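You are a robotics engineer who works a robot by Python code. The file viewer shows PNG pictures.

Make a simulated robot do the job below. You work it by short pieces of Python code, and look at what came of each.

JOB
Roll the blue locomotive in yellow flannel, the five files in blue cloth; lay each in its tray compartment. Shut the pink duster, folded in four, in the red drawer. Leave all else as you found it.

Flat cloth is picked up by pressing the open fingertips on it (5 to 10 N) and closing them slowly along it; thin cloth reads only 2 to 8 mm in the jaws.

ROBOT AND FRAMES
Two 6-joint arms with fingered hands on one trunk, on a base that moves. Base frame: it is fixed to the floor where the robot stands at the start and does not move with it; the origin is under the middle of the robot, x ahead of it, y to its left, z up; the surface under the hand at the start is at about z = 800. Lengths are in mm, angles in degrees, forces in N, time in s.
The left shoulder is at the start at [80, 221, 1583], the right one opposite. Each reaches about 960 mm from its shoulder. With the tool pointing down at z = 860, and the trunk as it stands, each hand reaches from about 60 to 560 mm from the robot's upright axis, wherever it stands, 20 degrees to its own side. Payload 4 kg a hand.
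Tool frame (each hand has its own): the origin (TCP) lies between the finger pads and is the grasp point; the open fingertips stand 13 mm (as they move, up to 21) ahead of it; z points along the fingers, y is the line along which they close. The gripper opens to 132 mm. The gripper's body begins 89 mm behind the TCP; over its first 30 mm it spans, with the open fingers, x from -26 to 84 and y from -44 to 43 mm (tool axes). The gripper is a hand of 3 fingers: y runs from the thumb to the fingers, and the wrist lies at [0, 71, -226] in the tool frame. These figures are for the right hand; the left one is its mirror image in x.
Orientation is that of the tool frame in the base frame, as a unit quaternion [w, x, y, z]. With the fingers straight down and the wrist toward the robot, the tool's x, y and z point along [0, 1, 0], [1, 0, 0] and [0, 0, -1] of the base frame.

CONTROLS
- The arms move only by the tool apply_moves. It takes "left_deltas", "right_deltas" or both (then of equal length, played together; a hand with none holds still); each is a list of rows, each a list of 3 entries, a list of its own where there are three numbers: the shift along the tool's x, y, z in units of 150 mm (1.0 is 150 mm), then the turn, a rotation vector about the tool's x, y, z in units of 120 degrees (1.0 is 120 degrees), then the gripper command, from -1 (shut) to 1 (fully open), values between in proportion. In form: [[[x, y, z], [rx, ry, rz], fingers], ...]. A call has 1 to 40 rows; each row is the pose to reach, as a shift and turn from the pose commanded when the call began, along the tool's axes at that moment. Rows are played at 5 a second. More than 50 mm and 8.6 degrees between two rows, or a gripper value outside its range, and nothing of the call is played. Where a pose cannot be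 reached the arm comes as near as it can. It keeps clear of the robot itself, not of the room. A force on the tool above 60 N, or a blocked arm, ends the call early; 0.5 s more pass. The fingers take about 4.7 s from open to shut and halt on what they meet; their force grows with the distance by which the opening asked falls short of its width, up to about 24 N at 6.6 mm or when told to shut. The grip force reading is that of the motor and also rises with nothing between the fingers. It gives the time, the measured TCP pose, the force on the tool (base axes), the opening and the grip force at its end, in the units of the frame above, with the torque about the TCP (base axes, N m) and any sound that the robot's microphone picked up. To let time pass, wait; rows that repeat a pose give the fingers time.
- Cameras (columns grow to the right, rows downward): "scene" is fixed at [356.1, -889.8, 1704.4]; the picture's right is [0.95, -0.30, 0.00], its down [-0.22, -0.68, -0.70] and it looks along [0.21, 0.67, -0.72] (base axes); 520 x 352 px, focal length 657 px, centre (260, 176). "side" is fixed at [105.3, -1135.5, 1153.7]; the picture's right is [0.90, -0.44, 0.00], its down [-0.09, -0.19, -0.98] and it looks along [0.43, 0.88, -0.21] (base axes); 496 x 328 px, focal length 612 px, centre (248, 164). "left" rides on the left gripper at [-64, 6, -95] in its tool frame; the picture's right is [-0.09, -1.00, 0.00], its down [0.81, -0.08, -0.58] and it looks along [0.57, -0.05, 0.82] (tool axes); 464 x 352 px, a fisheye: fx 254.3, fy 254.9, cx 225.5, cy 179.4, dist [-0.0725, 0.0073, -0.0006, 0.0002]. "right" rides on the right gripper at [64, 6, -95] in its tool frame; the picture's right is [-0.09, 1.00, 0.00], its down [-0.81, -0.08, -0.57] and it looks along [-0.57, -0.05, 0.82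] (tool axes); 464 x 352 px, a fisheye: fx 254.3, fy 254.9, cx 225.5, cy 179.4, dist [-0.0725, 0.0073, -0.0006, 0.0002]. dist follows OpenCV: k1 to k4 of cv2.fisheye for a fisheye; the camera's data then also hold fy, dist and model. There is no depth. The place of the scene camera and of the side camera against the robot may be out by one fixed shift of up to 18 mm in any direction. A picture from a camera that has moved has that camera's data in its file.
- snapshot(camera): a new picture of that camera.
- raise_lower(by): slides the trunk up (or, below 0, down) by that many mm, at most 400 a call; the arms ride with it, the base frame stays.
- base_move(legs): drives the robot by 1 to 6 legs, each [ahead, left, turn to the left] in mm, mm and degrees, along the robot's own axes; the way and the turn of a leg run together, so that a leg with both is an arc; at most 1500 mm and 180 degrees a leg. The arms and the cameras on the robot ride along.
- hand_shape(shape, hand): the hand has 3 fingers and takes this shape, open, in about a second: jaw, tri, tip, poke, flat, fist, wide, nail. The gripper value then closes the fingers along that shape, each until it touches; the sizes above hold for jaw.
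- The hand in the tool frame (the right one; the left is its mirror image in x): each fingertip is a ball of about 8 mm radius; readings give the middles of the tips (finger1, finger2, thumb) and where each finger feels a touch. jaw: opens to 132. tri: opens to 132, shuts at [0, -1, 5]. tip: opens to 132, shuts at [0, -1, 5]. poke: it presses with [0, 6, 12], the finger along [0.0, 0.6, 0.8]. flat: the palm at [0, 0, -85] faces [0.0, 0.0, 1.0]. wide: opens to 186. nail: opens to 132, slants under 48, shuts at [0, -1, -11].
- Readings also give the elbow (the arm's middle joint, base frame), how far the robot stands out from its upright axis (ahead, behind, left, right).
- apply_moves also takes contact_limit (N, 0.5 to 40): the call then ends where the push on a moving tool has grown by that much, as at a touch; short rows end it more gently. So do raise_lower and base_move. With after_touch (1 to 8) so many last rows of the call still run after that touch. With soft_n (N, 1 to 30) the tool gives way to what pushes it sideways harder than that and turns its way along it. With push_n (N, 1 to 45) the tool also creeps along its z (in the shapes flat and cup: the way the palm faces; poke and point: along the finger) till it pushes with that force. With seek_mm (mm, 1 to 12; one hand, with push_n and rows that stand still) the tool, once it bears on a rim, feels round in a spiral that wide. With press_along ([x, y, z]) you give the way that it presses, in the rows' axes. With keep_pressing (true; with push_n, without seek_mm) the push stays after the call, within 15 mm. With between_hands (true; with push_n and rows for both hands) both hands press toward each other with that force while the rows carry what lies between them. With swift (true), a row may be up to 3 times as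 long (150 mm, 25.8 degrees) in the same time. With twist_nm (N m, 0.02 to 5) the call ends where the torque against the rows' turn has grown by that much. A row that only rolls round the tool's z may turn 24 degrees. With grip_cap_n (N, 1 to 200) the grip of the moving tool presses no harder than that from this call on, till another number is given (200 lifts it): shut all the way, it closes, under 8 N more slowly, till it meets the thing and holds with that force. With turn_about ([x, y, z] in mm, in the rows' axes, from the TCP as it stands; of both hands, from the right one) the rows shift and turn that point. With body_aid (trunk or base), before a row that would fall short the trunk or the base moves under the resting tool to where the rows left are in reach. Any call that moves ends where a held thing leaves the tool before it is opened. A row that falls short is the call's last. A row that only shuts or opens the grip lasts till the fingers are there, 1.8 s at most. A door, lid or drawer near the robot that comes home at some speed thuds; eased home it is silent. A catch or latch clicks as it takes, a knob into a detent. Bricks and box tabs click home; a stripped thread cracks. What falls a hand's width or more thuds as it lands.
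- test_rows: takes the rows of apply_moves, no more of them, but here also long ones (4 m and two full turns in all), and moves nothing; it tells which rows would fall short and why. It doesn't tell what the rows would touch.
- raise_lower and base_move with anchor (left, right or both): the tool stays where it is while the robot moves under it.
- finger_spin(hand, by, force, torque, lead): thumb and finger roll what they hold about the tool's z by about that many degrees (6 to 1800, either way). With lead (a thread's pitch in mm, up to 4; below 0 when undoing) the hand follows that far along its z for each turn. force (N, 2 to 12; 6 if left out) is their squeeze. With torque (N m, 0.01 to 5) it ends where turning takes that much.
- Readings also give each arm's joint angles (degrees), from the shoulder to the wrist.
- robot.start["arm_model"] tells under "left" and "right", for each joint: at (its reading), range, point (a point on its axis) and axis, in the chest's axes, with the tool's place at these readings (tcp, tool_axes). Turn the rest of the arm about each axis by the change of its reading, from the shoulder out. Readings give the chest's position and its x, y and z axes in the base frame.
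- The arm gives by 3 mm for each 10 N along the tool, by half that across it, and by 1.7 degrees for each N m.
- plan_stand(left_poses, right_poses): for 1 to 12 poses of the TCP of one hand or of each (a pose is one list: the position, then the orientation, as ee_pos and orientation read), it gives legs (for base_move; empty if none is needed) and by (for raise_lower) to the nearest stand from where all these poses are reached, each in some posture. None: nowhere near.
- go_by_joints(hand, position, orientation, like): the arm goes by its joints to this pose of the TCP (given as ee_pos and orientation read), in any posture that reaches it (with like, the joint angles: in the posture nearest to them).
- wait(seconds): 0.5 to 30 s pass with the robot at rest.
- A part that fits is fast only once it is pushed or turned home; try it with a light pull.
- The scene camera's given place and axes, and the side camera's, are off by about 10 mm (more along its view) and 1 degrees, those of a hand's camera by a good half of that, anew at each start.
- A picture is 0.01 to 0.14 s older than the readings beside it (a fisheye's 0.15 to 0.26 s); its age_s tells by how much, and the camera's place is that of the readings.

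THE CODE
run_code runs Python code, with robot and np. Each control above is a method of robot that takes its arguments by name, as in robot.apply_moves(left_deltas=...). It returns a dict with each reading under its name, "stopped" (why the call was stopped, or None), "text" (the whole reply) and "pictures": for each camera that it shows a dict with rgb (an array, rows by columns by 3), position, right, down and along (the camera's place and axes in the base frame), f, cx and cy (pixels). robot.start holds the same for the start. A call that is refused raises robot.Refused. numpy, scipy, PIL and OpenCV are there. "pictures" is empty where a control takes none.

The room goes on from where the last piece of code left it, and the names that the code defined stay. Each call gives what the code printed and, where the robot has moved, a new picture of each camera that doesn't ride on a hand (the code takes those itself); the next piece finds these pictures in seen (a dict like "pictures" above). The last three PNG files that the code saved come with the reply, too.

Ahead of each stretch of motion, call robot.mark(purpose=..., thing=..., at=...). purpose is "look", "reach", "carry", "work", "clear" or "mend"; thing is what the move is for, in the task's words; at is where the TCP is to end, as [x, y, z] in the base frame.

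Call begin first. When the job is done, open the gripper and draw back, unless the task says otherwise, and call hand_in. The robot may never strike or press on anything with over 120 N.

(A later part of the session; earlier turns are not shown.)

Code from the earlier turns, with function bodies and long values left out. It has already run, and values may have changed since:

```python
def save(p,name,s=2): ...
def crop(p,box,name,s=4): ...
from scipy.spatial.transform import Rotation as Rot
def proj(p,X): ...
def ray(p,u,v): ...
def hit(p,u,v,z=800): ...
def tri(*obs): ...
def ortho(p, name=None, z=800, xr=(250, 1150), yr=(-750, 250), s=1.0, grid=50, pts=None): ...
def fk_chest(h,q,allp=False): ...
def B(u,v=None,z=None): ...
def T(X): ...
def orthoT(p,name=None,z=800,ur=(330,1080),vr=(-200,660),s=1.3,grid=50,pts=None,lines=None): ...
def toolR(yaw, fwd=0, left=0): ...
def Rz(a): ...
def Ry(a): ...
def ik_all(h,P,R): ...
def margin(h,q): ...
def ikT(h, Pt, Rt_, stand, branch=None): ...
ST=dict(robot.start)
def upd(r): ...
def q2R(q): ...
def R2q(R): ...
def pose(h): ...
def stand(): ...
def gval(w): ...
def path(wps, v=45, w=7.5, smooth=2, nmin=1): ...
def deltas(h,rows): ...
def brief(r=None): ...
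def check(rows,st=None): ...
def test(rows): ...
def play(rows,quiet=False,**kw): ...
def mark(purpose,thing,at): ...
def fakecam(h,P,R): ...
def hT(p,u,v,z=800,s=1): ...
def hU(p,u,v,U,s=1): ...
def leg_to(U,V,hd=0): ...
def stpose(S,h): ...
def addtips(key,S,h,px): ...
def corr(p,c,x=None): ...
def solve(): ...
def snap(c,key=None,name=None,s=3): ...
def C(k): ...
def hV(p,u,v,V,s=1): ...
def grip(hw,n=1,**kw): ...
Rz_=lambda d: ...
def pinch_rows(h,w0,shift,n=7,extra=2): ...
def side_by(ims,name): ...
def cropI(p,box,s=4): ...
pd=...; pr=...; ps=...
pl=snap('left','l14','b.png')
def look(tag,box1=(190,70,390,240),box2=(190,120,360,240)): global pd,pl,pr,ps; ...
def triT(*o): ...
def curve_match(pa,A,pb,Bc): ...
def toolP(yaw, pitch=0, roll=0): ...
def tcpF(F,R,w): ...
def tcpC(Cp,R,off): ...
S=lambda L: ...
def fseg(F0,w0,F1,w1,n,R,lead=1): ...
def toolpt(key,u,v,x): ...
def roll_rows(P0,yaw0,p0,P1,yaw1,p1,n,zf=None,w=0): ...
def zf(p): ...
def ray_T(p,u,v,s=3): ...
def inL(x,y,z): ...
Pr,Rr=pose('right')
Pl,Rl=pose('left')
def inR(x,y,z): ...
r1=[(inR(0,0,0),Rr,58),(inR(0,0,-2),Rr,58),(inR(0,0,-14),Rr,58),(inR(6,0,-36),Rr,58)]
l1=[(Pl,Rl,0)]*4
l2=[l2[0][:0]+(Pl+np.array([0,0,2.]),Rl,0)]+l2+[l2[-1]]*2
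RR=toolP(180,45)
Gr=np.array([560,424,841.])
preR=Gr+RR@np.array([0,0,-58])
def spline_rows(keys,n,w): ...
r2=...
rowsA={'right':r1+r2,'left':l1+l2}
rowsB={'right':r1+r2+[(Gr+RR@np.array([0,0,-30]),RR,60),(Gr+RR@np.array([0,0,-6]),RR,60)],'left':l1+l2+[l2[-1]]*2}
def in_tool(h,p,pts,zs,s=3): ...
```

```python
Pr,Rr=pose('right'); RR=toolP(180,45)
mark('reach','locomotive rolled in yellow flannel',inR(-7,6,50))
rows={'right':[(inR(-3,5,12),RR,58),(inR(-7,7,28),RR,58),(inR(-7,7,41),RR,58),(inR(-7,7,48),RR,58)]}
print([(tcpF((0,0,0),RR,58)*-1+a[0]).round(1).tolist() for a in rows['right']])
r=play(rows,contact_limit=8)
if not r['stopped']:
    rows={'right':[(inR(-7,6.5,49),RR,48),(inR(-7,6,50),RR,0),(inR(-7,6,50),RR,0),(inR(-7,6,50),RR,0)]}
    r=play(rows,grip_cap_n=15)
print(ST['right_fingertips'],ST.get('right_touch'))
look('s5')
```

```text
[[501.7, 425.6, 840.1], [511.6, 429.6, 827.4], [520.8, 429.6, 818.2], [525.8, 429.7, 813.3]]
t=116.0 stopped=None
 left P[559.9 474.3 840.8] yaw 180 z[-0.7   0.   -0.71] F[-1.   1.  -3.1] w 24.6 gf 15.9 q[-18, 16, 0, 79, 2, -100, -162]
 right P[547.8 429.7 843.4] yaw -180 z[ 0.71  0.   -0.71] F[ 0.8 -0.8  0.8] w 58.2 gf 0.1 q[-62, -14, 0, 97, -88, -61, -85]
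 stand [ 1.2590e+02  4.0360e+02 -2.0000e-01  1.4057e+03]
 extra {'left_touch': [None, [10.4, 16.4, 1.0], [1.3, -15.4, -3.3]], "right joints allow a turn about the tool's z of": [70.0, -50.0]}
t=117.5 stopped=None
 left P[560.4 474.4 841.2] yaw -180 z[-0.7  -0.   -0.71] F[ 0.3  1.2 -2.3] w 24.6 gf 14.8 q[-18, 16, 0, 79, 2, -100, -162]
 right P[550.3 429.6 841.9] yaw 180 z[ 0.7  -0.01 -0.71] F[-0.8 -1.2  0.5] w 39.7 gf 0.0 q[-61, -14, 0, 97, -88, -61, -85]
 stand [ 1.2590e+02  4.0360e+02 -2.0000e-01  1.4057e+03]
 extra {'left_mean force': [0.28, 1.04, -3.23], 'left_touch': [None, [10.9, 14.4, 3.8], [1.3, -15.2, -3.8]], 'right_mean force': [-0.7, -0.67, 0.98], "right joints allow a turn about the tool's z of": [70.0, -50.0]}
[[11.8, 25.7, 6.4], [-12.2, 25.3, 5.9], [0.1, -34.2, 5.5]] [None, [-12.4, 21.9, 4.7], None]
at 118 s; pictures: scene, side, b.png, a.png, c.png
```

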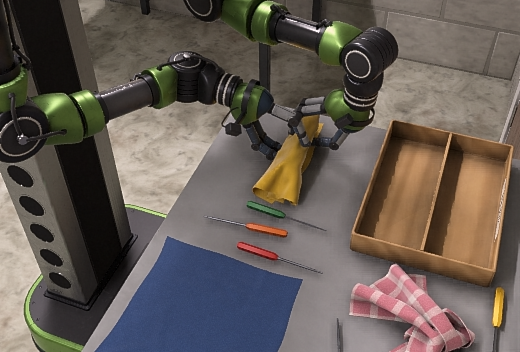

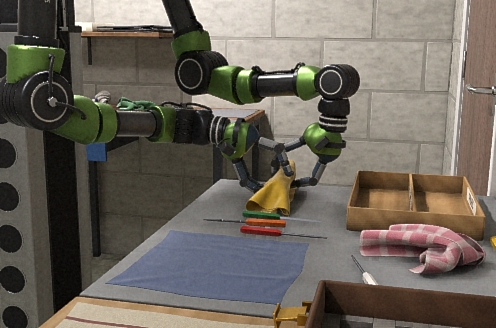

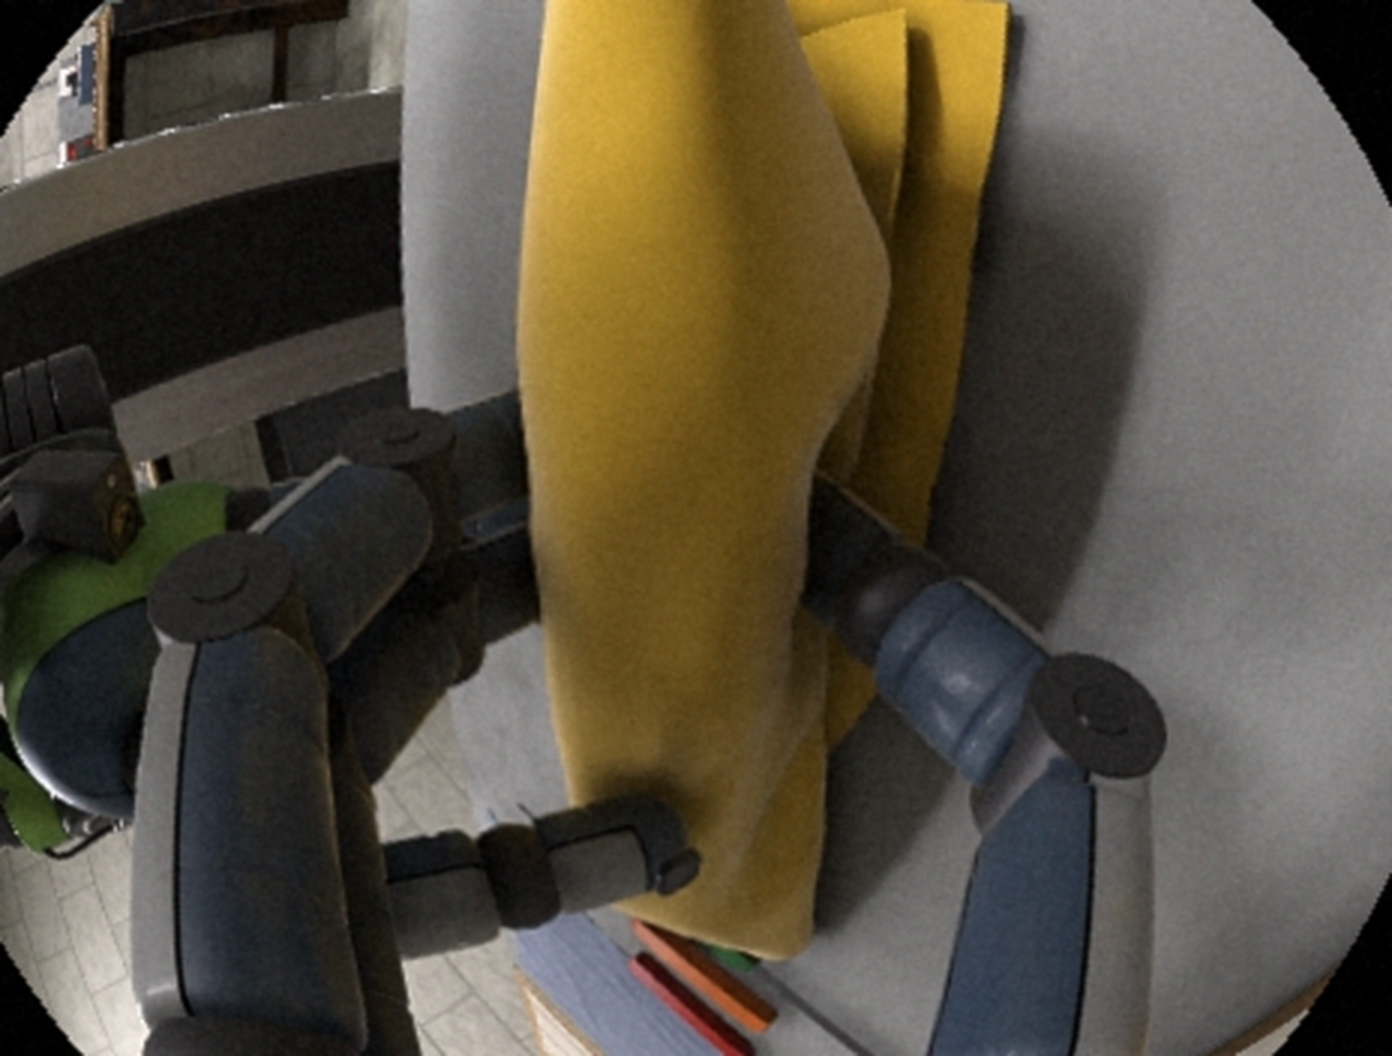

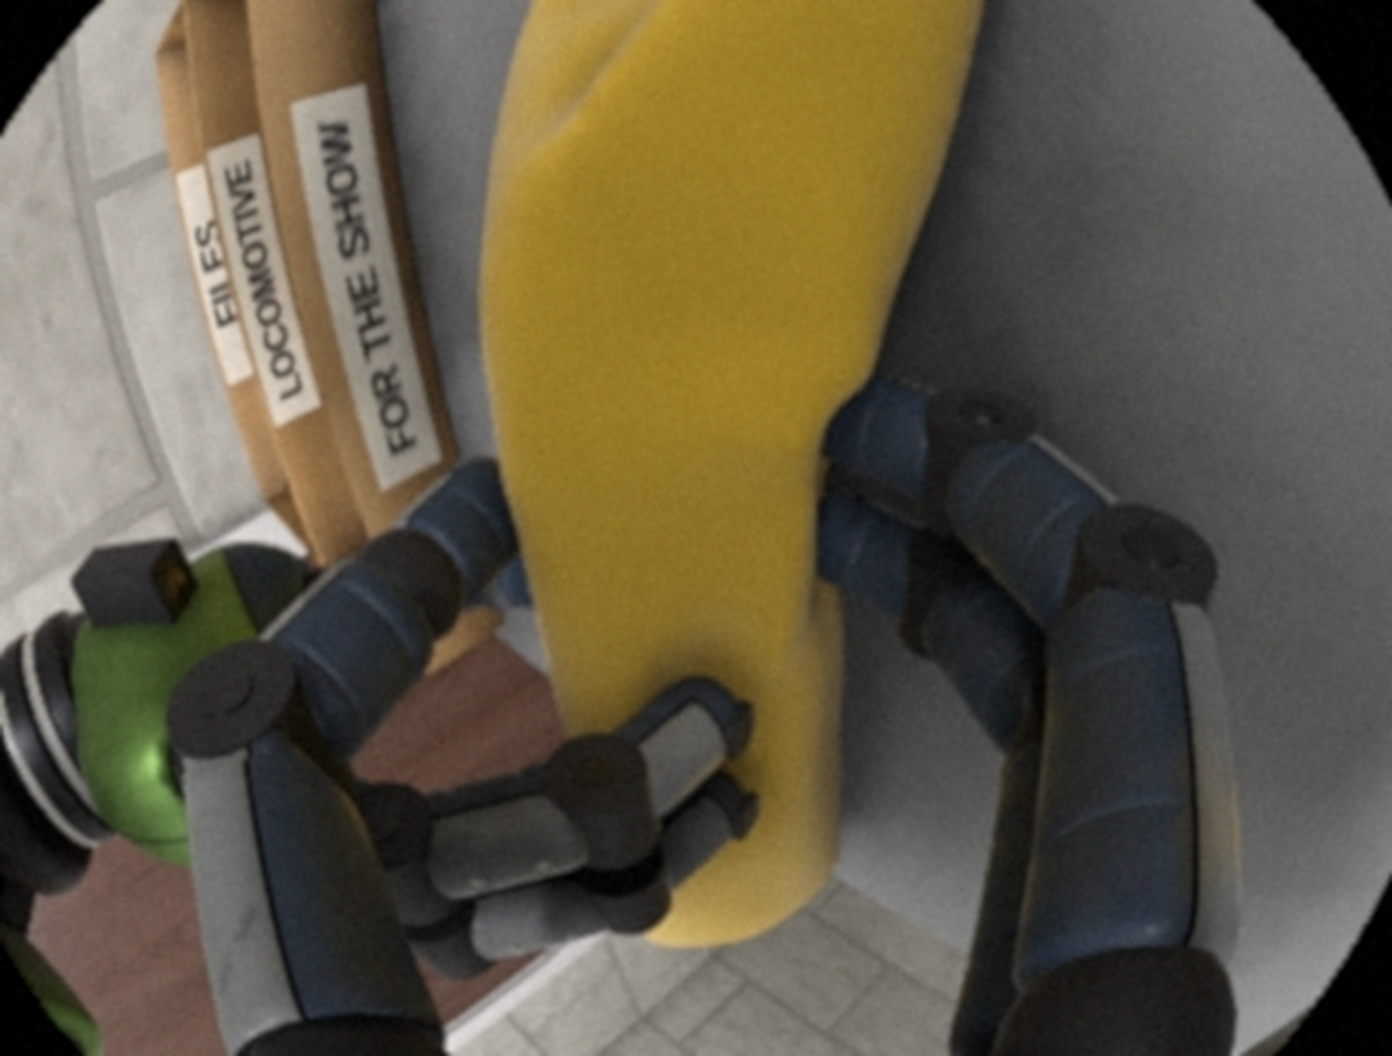

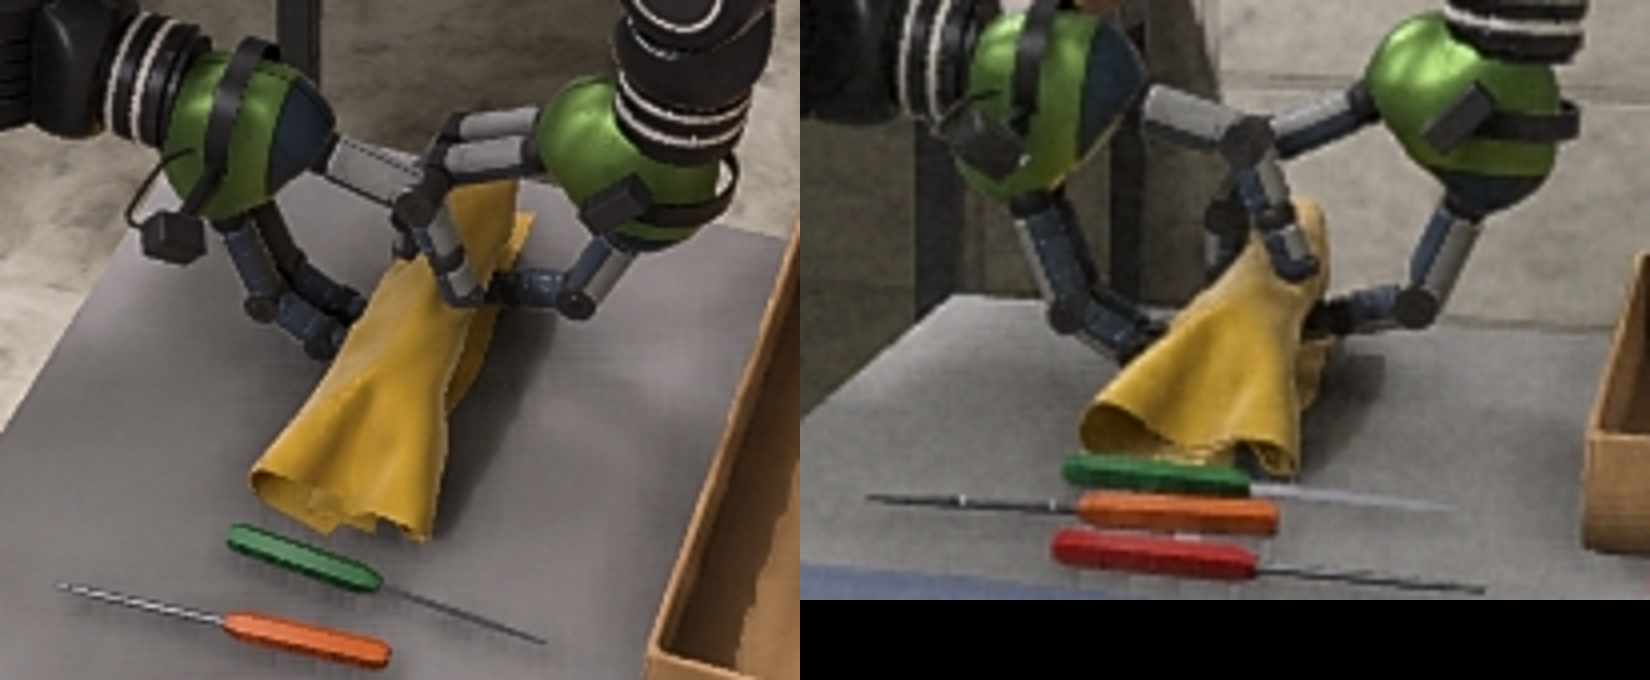

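```python
r=upd(robot.wait(seconds=0.5)); brief(r); print(ST['right_fingertips'])
if ST['right_finger_force']>10:
    Pl,Rl=pose('left'); Pr,Rr=pose('right')
    mark('carry','locomotive rolled in yellow flannel',(773,403,831))
    L=[(inL(0,2,0),Rl,42),(inL(0,2,-3),Rl,42),(inL(0,2,-16),Rl,42),(inL(-6,2,-36),Rl,42),(inL(-22,2,-50),Rl,42),(inL(-45,2,-56),Rl,42),(inL(-60,2,-58),Rl,42),(inL(-66,2,-58),Rl,42)]
    Rw=[(Pr,Rr,0)]*4+[(Pr+np.array([0,0,d]),toolP(180,p),0) for d,p in [(3,43),(10,39),(18,35),(22,33)]]
    rows={'left':L,'right':Rw}; check(rows); r=test(rows)
    if 'fall short' not in r['text']:
        r=play(rows)
look('s6')
```

```text
t=118.3 stopped=None
 left P[560.1 474.4 841.1] yaw 180 z[-0.7  -0.   -0.71] F[-0.5  1.1 -1.9] w 24.6 gf 15.1 q[-18, 16, 0, 79, 2, -100, -162]
 right P[550.5 429.7 841.8] yaw 180 z[ 0.7  -0.01 -0.71] F[ 0.2 -1.1  0.4] w 41.0 gf 15.1 q[-61, -14, 0, 97, -88, -61, -85]
 stand [ 1.2590e+02  4.0360e+02 -2.0000e-01  1.4057e+03]
 extra {'left_mean force': [0.67, 1.01, -1.86], 'left_touch': [None, [10.8, 15.2, 2.1], [-0.8, -13.6, -2.7]], 'right_mean force': [-0.99, -0.55, 0.66], 'right_touch': [None, None, [0.2, -24.4, 4.0]]}
[[12.4, 25.0, 5.4], [-11.7, 24.2, 3.8], [0.3, -33.9, 4.2]]
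left n 8 min margin 1.7 end q [-9, 21, 0, 79, 1, -105, -170]
right n 8 min margin 40.9 end q [-56, -13, 0, 106, -68, -58, -105]
every row is in reach
left fingertips at the last pose, as now bent (base frame): [[798.0, 65.0, 896.0], [784.0, 45.0, 895.0], [815.0, 36.0, 867.0]]
right fingertips at the last pose, as now bent (base frame): [[678.0, -11.0, 845.0], [693.0, 8.0, 847.0], [723.0, -32.0, 879.0]]
t=120.4 stopped=None
 left P[600.1 541.1 884. ] yaw 180 z[-0.7  -0.   -0.71] F[-0.9  0.6 -1.2] w 42.2 gf 0.0 q[-9, 20, 0, 81, 1, -106, -170]
 right P[550.8 430.1 864. ] yaw 180 z[ 0.55  0.   -0.83] F[ 0.5 -0.6 -2.3] w 40.6 gf 14.4 q[-57, -13, 0, 106, -69, -59, -104]
 stand [ 1.2610e+02  4.0370e+02 -2.0000e-01  1.4057e+03]
 extra {'right_touch': [None, None, [0.8, -25.3, 3.7]], "left joints allow a turn about the tool's z of": [0.0, -40.0], "right joints allow a turn about the tool's z of": [90.0, -40.0]}
at 120 s; pictures: scene, side, b.png, a.png, c.png
```

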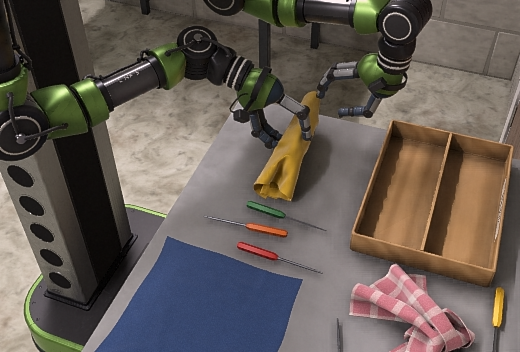

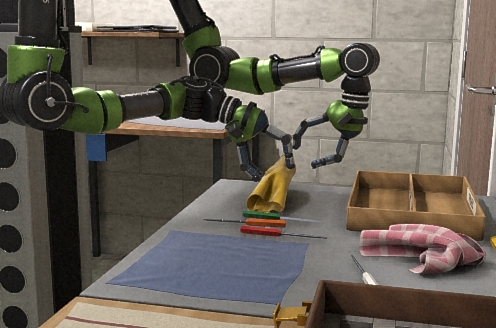

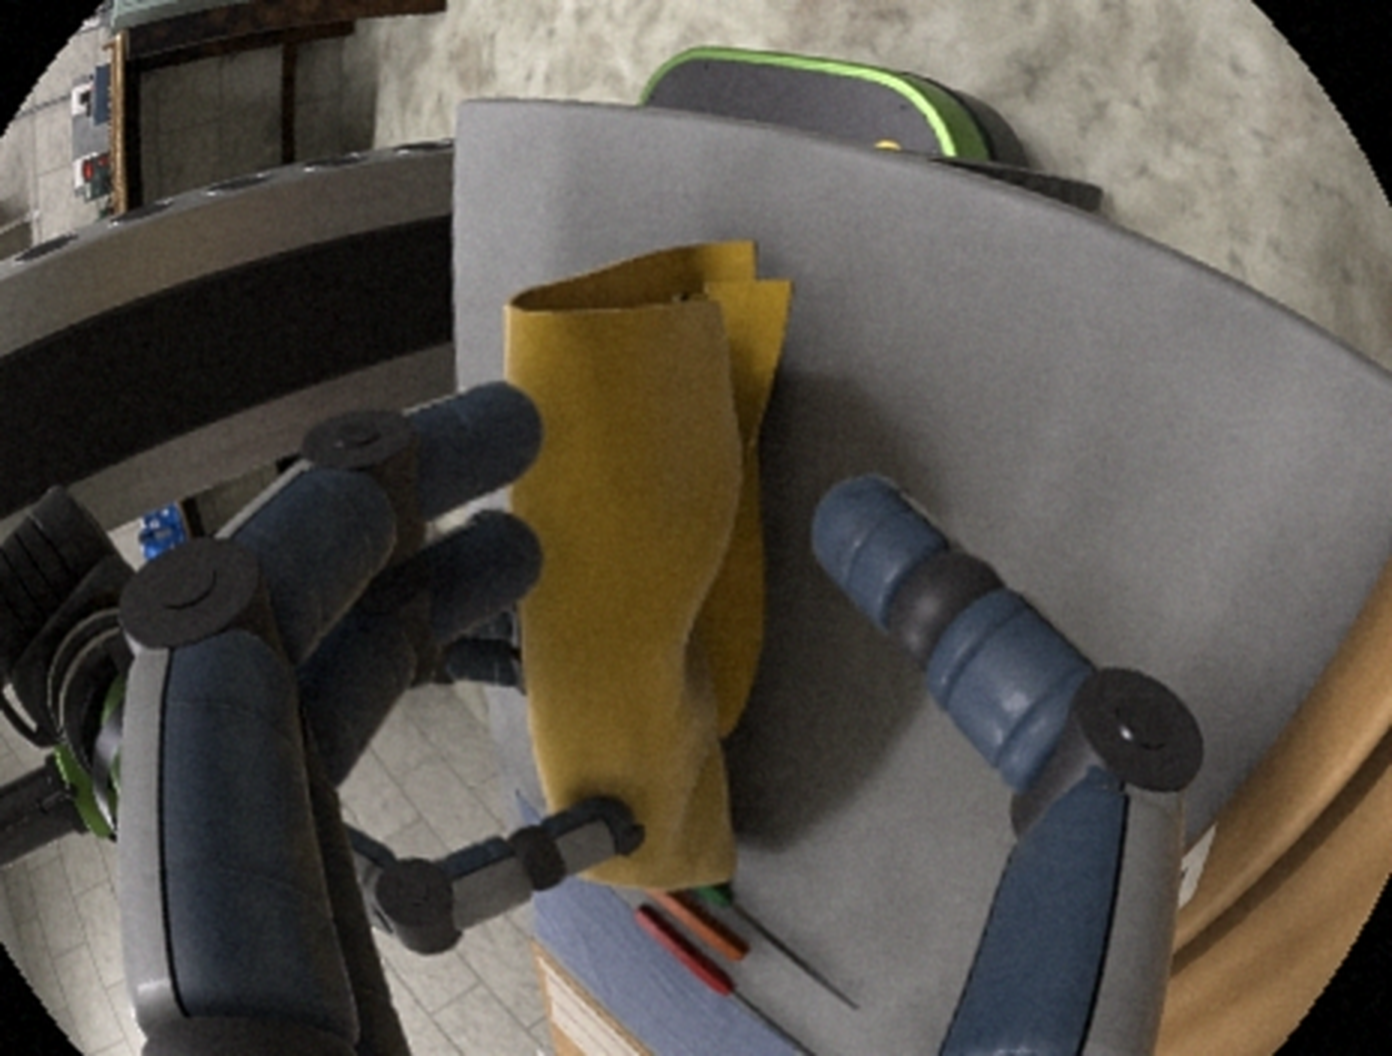

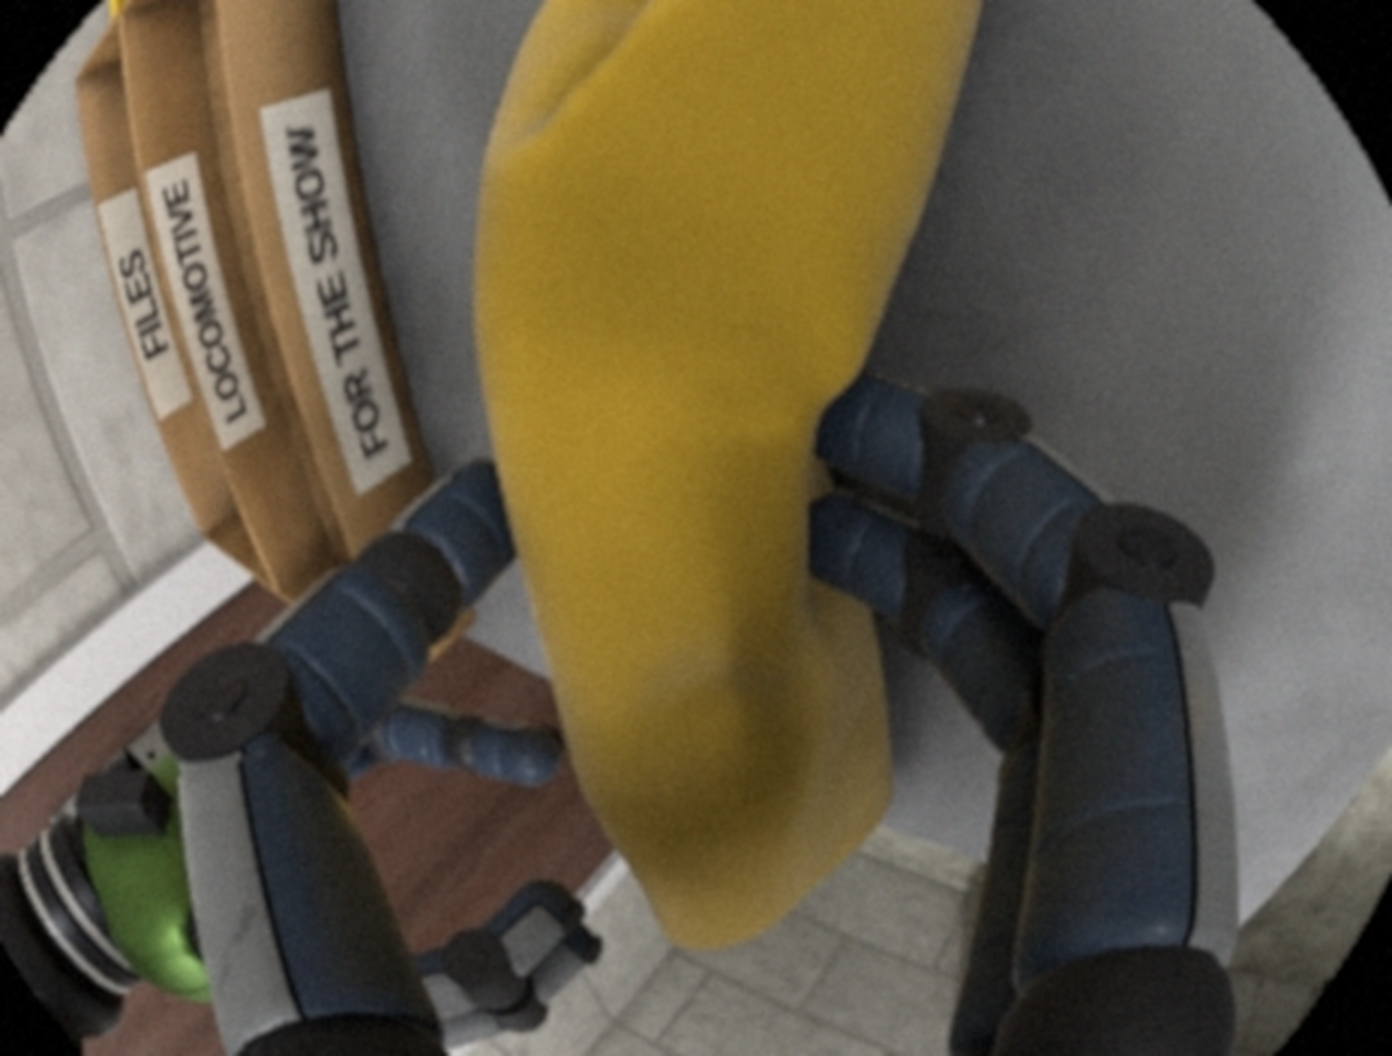

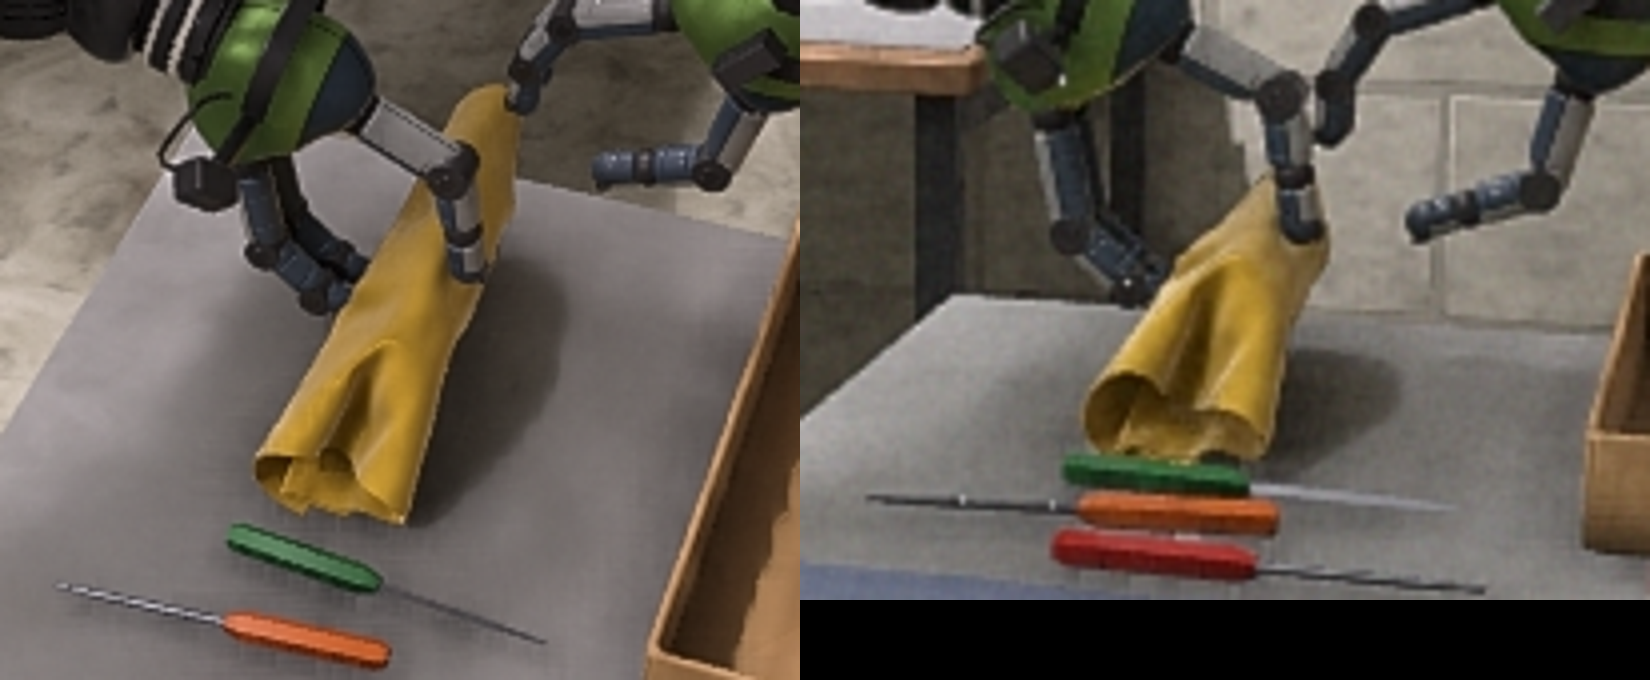

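```python
def S4(u,v,box=(190,70)): return (ps,box[0]+u/4,box[1]+v/4)
def D5(u,v,box=(190,120),off=800): return (pd,box[0]+(u-off)/5,box[1]+v/5)
def L3(u,v): return (pl,u/3,v/3)
def R3(u,v): return (pr,u/3,v/3)
print('left top',triT(S4(497,86),L3(512,303),R3(705,948)))
print('right far',triT(S4(405,521),D5(1262,457)))
print('right near',triT(S4(256,465),D5(1085,410)))
print('tail corner R',triT(S4(303,516),D5(1125,462)))
for z in (805,815,825,835):
    print(z,[hT(pl,u,v,z,3).tolist() for u,v in [(755,243),(792,282),(763,620),(730,735)]])
in_tool('right',pr,[(885,800),(870,610)],(10,25,40))
orthoT(ps,'a.png',z=844.5,ur=(650,1020),vr=(200,620),s=2.5,grid=20)
```

```text
left top (array([551.7, 563.2, 879.1]), array([2.1, 1.5, 2.7]))
right far (array([584.5, 332.3, 806.7]), array([0.5, 0.5]))
right near (array([513.5, 328.8, 821.9]), array([0.2, 0.2]))
tail corner R (array([535. , 322.3, 803.3]), array([3.8, 3.8]))
805 [[547.8, 563.8, 805.0], [560.7, 557.1, 805.0], [570.7, 455.8, 805.0], [567.7, 398.1, 805.0]]
815 [[555.7, 566.7, 815.0], [567.7, 560.4, 815.0], [577.0, 466.0, 815.0], [574.3, 412.3, 815.0]]
825 [[563.6, 569.6, 825.0], [574.7, 563.8, 825.0], [583.4, 476.2, 825.0], [580.8, 426.4, 825.0]]
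835 [[571.5, 572.5, 835.0], [581.7, 567.1, 835.0], [589.7, 486.5, 835.0], [587.4, 440.5, 835.0]]
(885, 800) [[-99.0, 43.0, 10.0], [-122.0, 48.0, 25.0], [-144.0, 53.0, 40.0]]
(870, 610) [[-33.0, 33.0, 10.0], [-46.0, 37.0, 25.0], [-60.0, 40.0, 40.0]]
at 120 s; pictures: a.png
```

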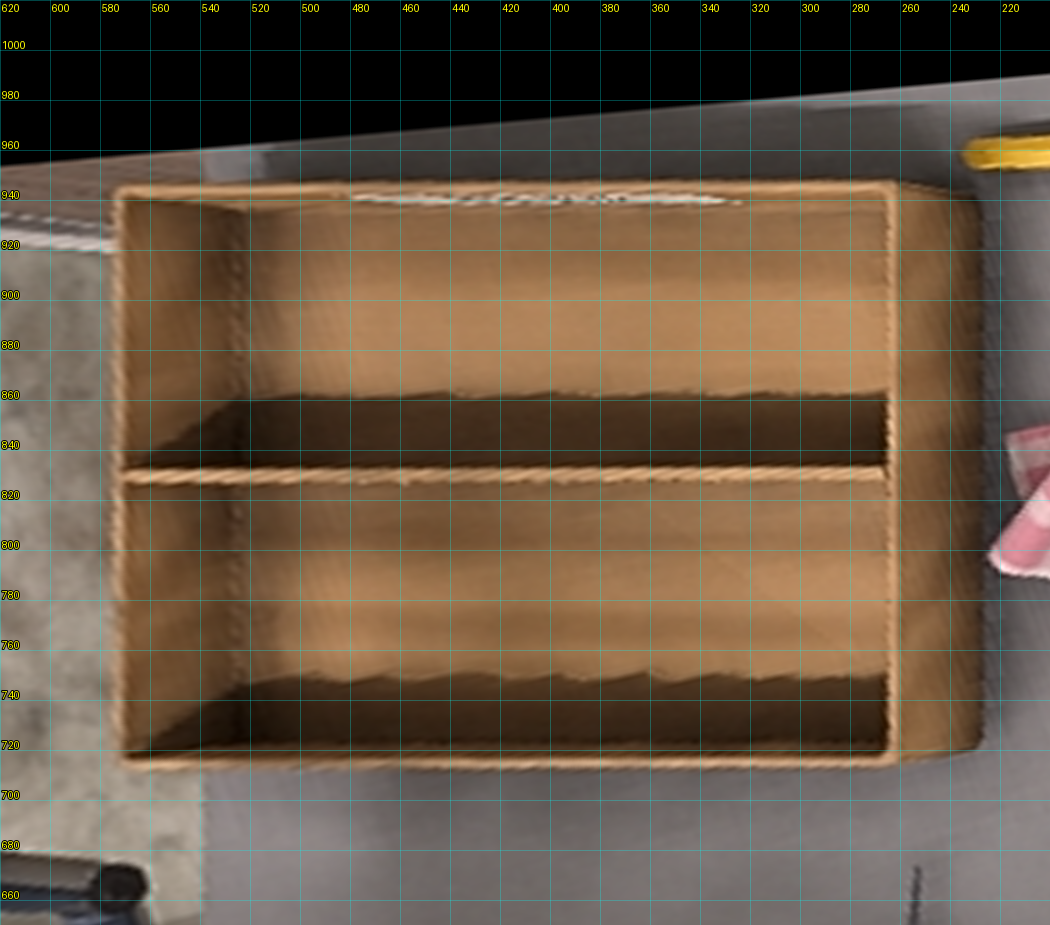

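```python
from scipy.interpolate import PchipInterpolator
def spl(h,keys,n=None):
    # keys: (t,P,(yaw,pitch,roll),w); the first key's P may be None = present place; rows at t=1..n
    t=[k[0] for k in keys]; X=np.array([list(pose(h)[0] if k[1] is None else k[1])+(list(k[2])+[0])[:3] for k in keys],float)
    f=PchipInterpolator(t,X); n=n or int(t[-1]); out=[]
    for i in range(1,n+1):
        x=f(min(i,t[-1])); j=min(np.searchsorted(t,i,side='left'),len(t)-1)
        out.append((x[:3],toolP(*x[3:]),keys[j][3]))
    return out
def steps(rows):
    for h in rows:
        s=[(*pose(h),0)]+rows[h]
        print(h,'max step',round(max(np.linalg.norm(a[0]-b[0]) for a,b in zip(s,s[1:])),1),round(max(np.degrees(Rot.from_matrix(a[1].T@b[1]).magnitude()) for a,b in zip(s,s[1:])),1))
def go(rows,**kw):
    steps(rows); check(rows)
    n=len(next(iter(rows.values())))
    r=robot.test_rows(**{h+'_deltas':deltas(h,rows[h][:40]) for h in rows})
    if 'every row is in reach' not in r['text']: print(r['text']); return None
    return play(rows,**kw)
L=spl('left',[(0,None,(180,-45),42),(4,(595,635,912),(192,-24),42),(9,(565,640,928),(225,-5),36),(14,(545,615,930),(255,0),36)])
Rw=spl('right',[(0,None,(180,33),0),(2,(551,430,865),(180,33),0),(5,(575,427,918),(180,33),0),(8,(665,416,940),(180,33),0),(12,(768,404,932),(180,33),0),(14,(778,403,915),(180,33),0)])
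mark('carry','locomotive rolled in yellow flannel',(770,403,831))
r=go({'left':L,'right':Rw})
look('s7',(320,70,520,290),(300,110,470,260))
```

```text
left max step 34.2 8.4
right max step 35.6 0.6
left n 14 min margin -1.5 end q [-13, -4, 0, 121, -43, -110, -110]
right n 14 min margin 33.7 end q [-29, 11, 0, 89, -48, -39, -130]
left hand would fall short: row 2 (row 2: joint 6 at its end (1 is at the shoulder); short by 12.0 mm and 2.0 degrees; another posture of the arm reaches the last pose; with body_aid the robot looks for a place from which the rows are in reach)
left fingertips at the last pose, as now bent (base frame): [[779.0, 128.0, 925.0], [793.0, 108.0, 925.0], [834.0, 153.0, 926.0]]
right fingertips at the last pose, as now bent (base frame): [[838.0, -174.0, 896.0], [853.0, -155.0, 896.0], [883.0, -195.0, 929.0]]
at 120 s; pictures: scene, side, b.png, a.png, c.png
```

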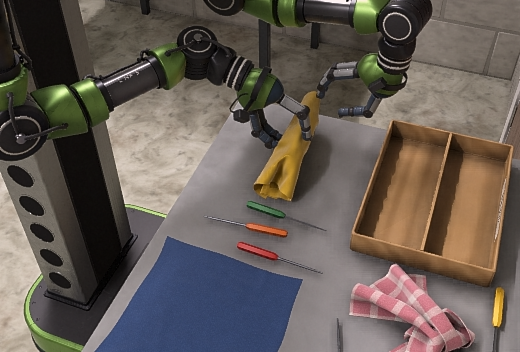

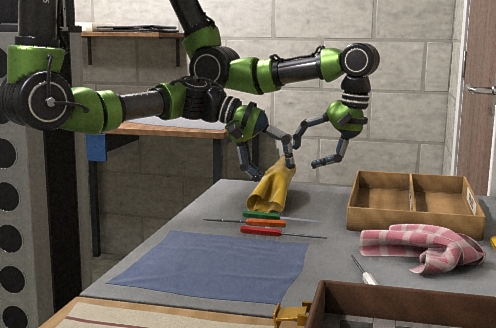

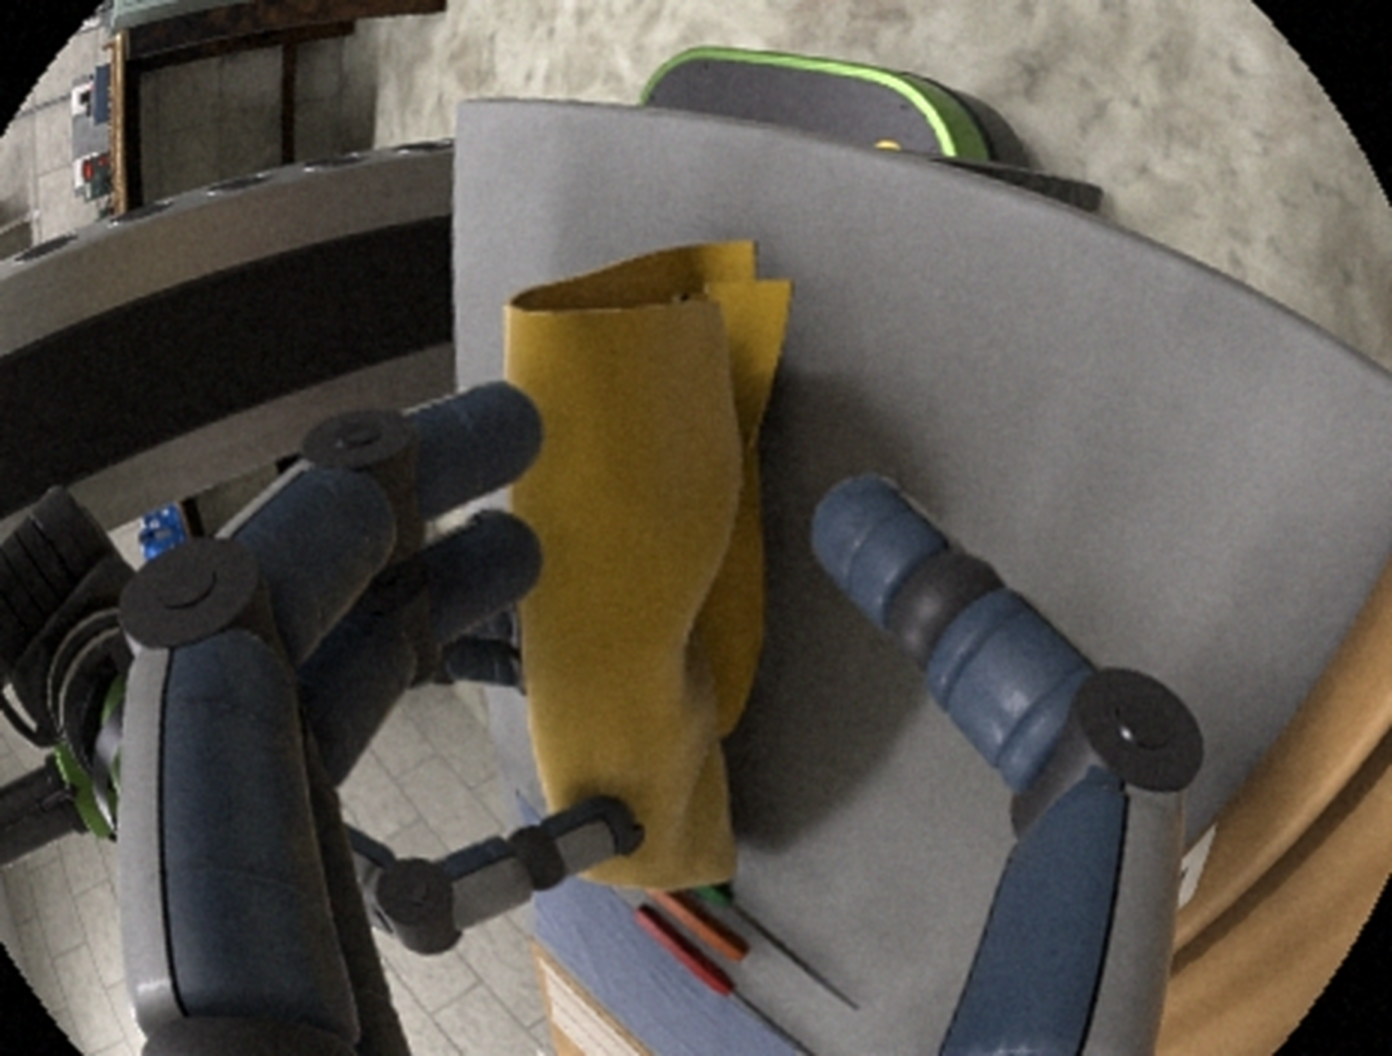

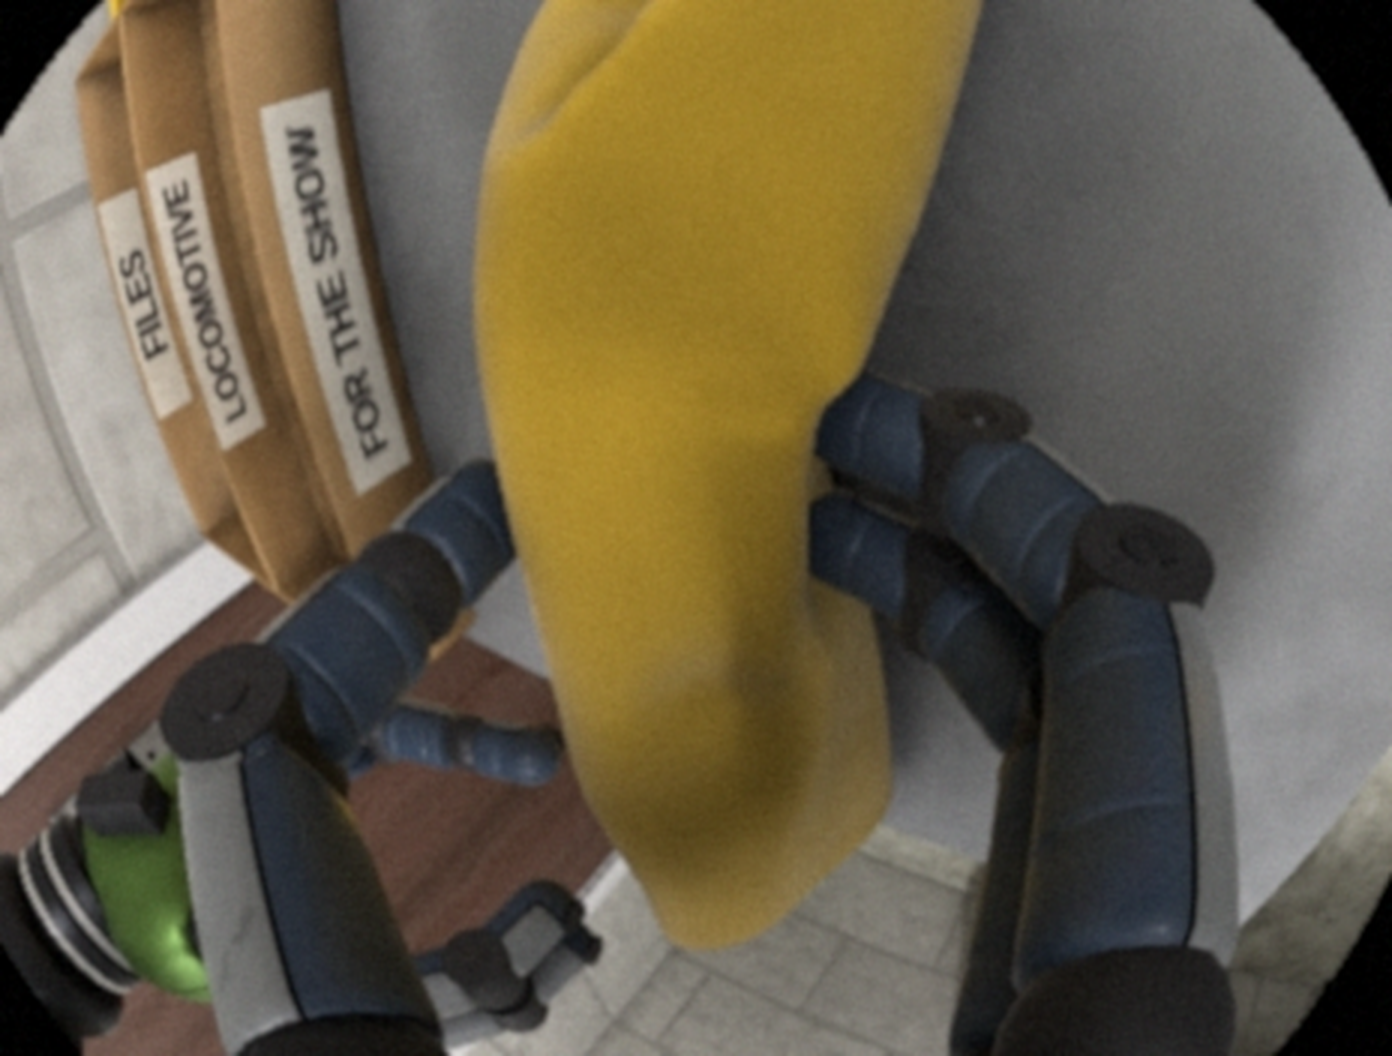

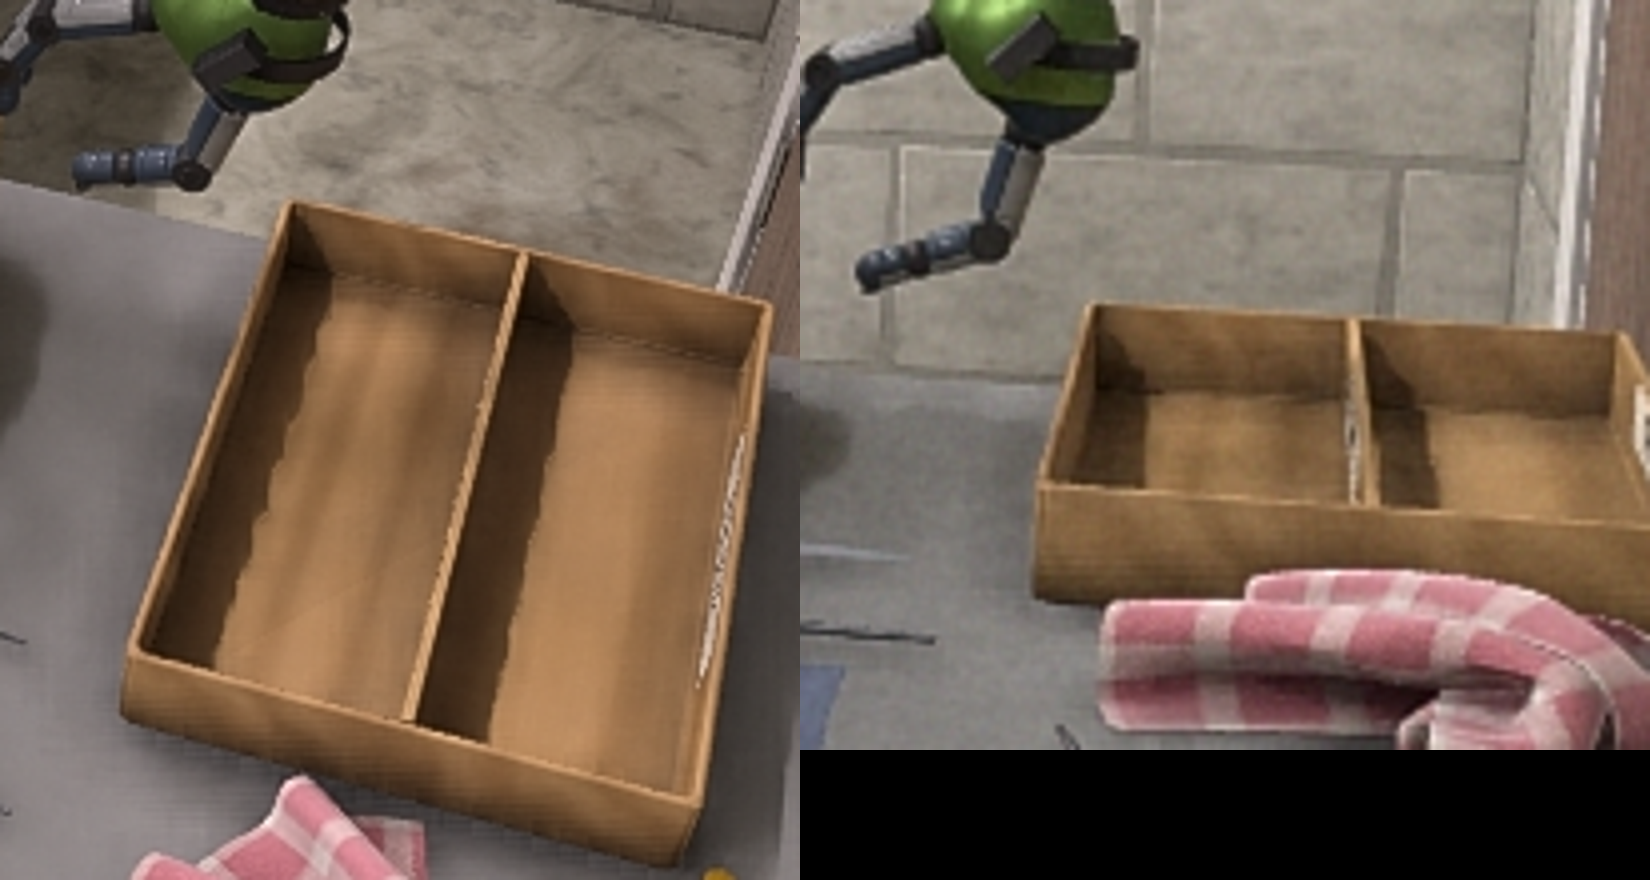

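```python
L=spl('left',[(0,None,(180,-45),42),(1,(601,556,884),(183,-38),42),(2,(603,580,888),(187,-31),42),(5,(598,635,905),(200,-12),42),(9,(578,635,918),(219,6),36),(13,(560,615,922),(235,12),36)],14)
Rw=spl('right',[(0,None,(180,33),0),(2,(551,430,865),(180,33),0),(3,(553,429,875),(180,33),0),(5,(578,427,918),(180,33),0),(8,(672,416,940),(180,33),0),(12,(768,404,932),(180,33),0),(14,(778,403,918),(180,33),0)])
r=go({'left':L,'right':Rw})
if r: look('s7',(320,70,520,290),(300,110,470,260))
```

```text
left max step 24.4 8.1
right max step 36.5 0.6
left n 14 min margin 2.6 end q [-20, -9, 0, 122, -50, -93, -117]
right n 14 min margin 34.0 end q [-29, 11, 0, 89, -47, -39, -131]
t=123.7 stopped=None
 left P[559.6 614.9 922.3] yaw -125 z[ 0.12  0.18 -0.98] F[ 0.2 -0.1 -0.1] w 35.2 gf 0.0 q[-20, -10, 0, 122, -50, -93, -117]
 right P[778.4 404.5 917. ] yaw -180 z[ 0.54  0.   -0.84] F[ 0.6 -0.4 -1.4] w 40.6 gf 14.8 q[-30, 11, 0, 90, -47, -40, -132]
 stand [ 1.2610e+02  4.0420e+02 -2.0000e-01  1.4057e+03]
 extra {'right_touch': [None, None, [-0.1, -25.1, 4.1]], "left joints allow a turn about the tool's z of": [50.0, -30.0], "right joints allow a turn about the tool's z of": [330.0, -20.0]}
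at 124 s; pictures: scene, side, b.png, a.png, c.png
```

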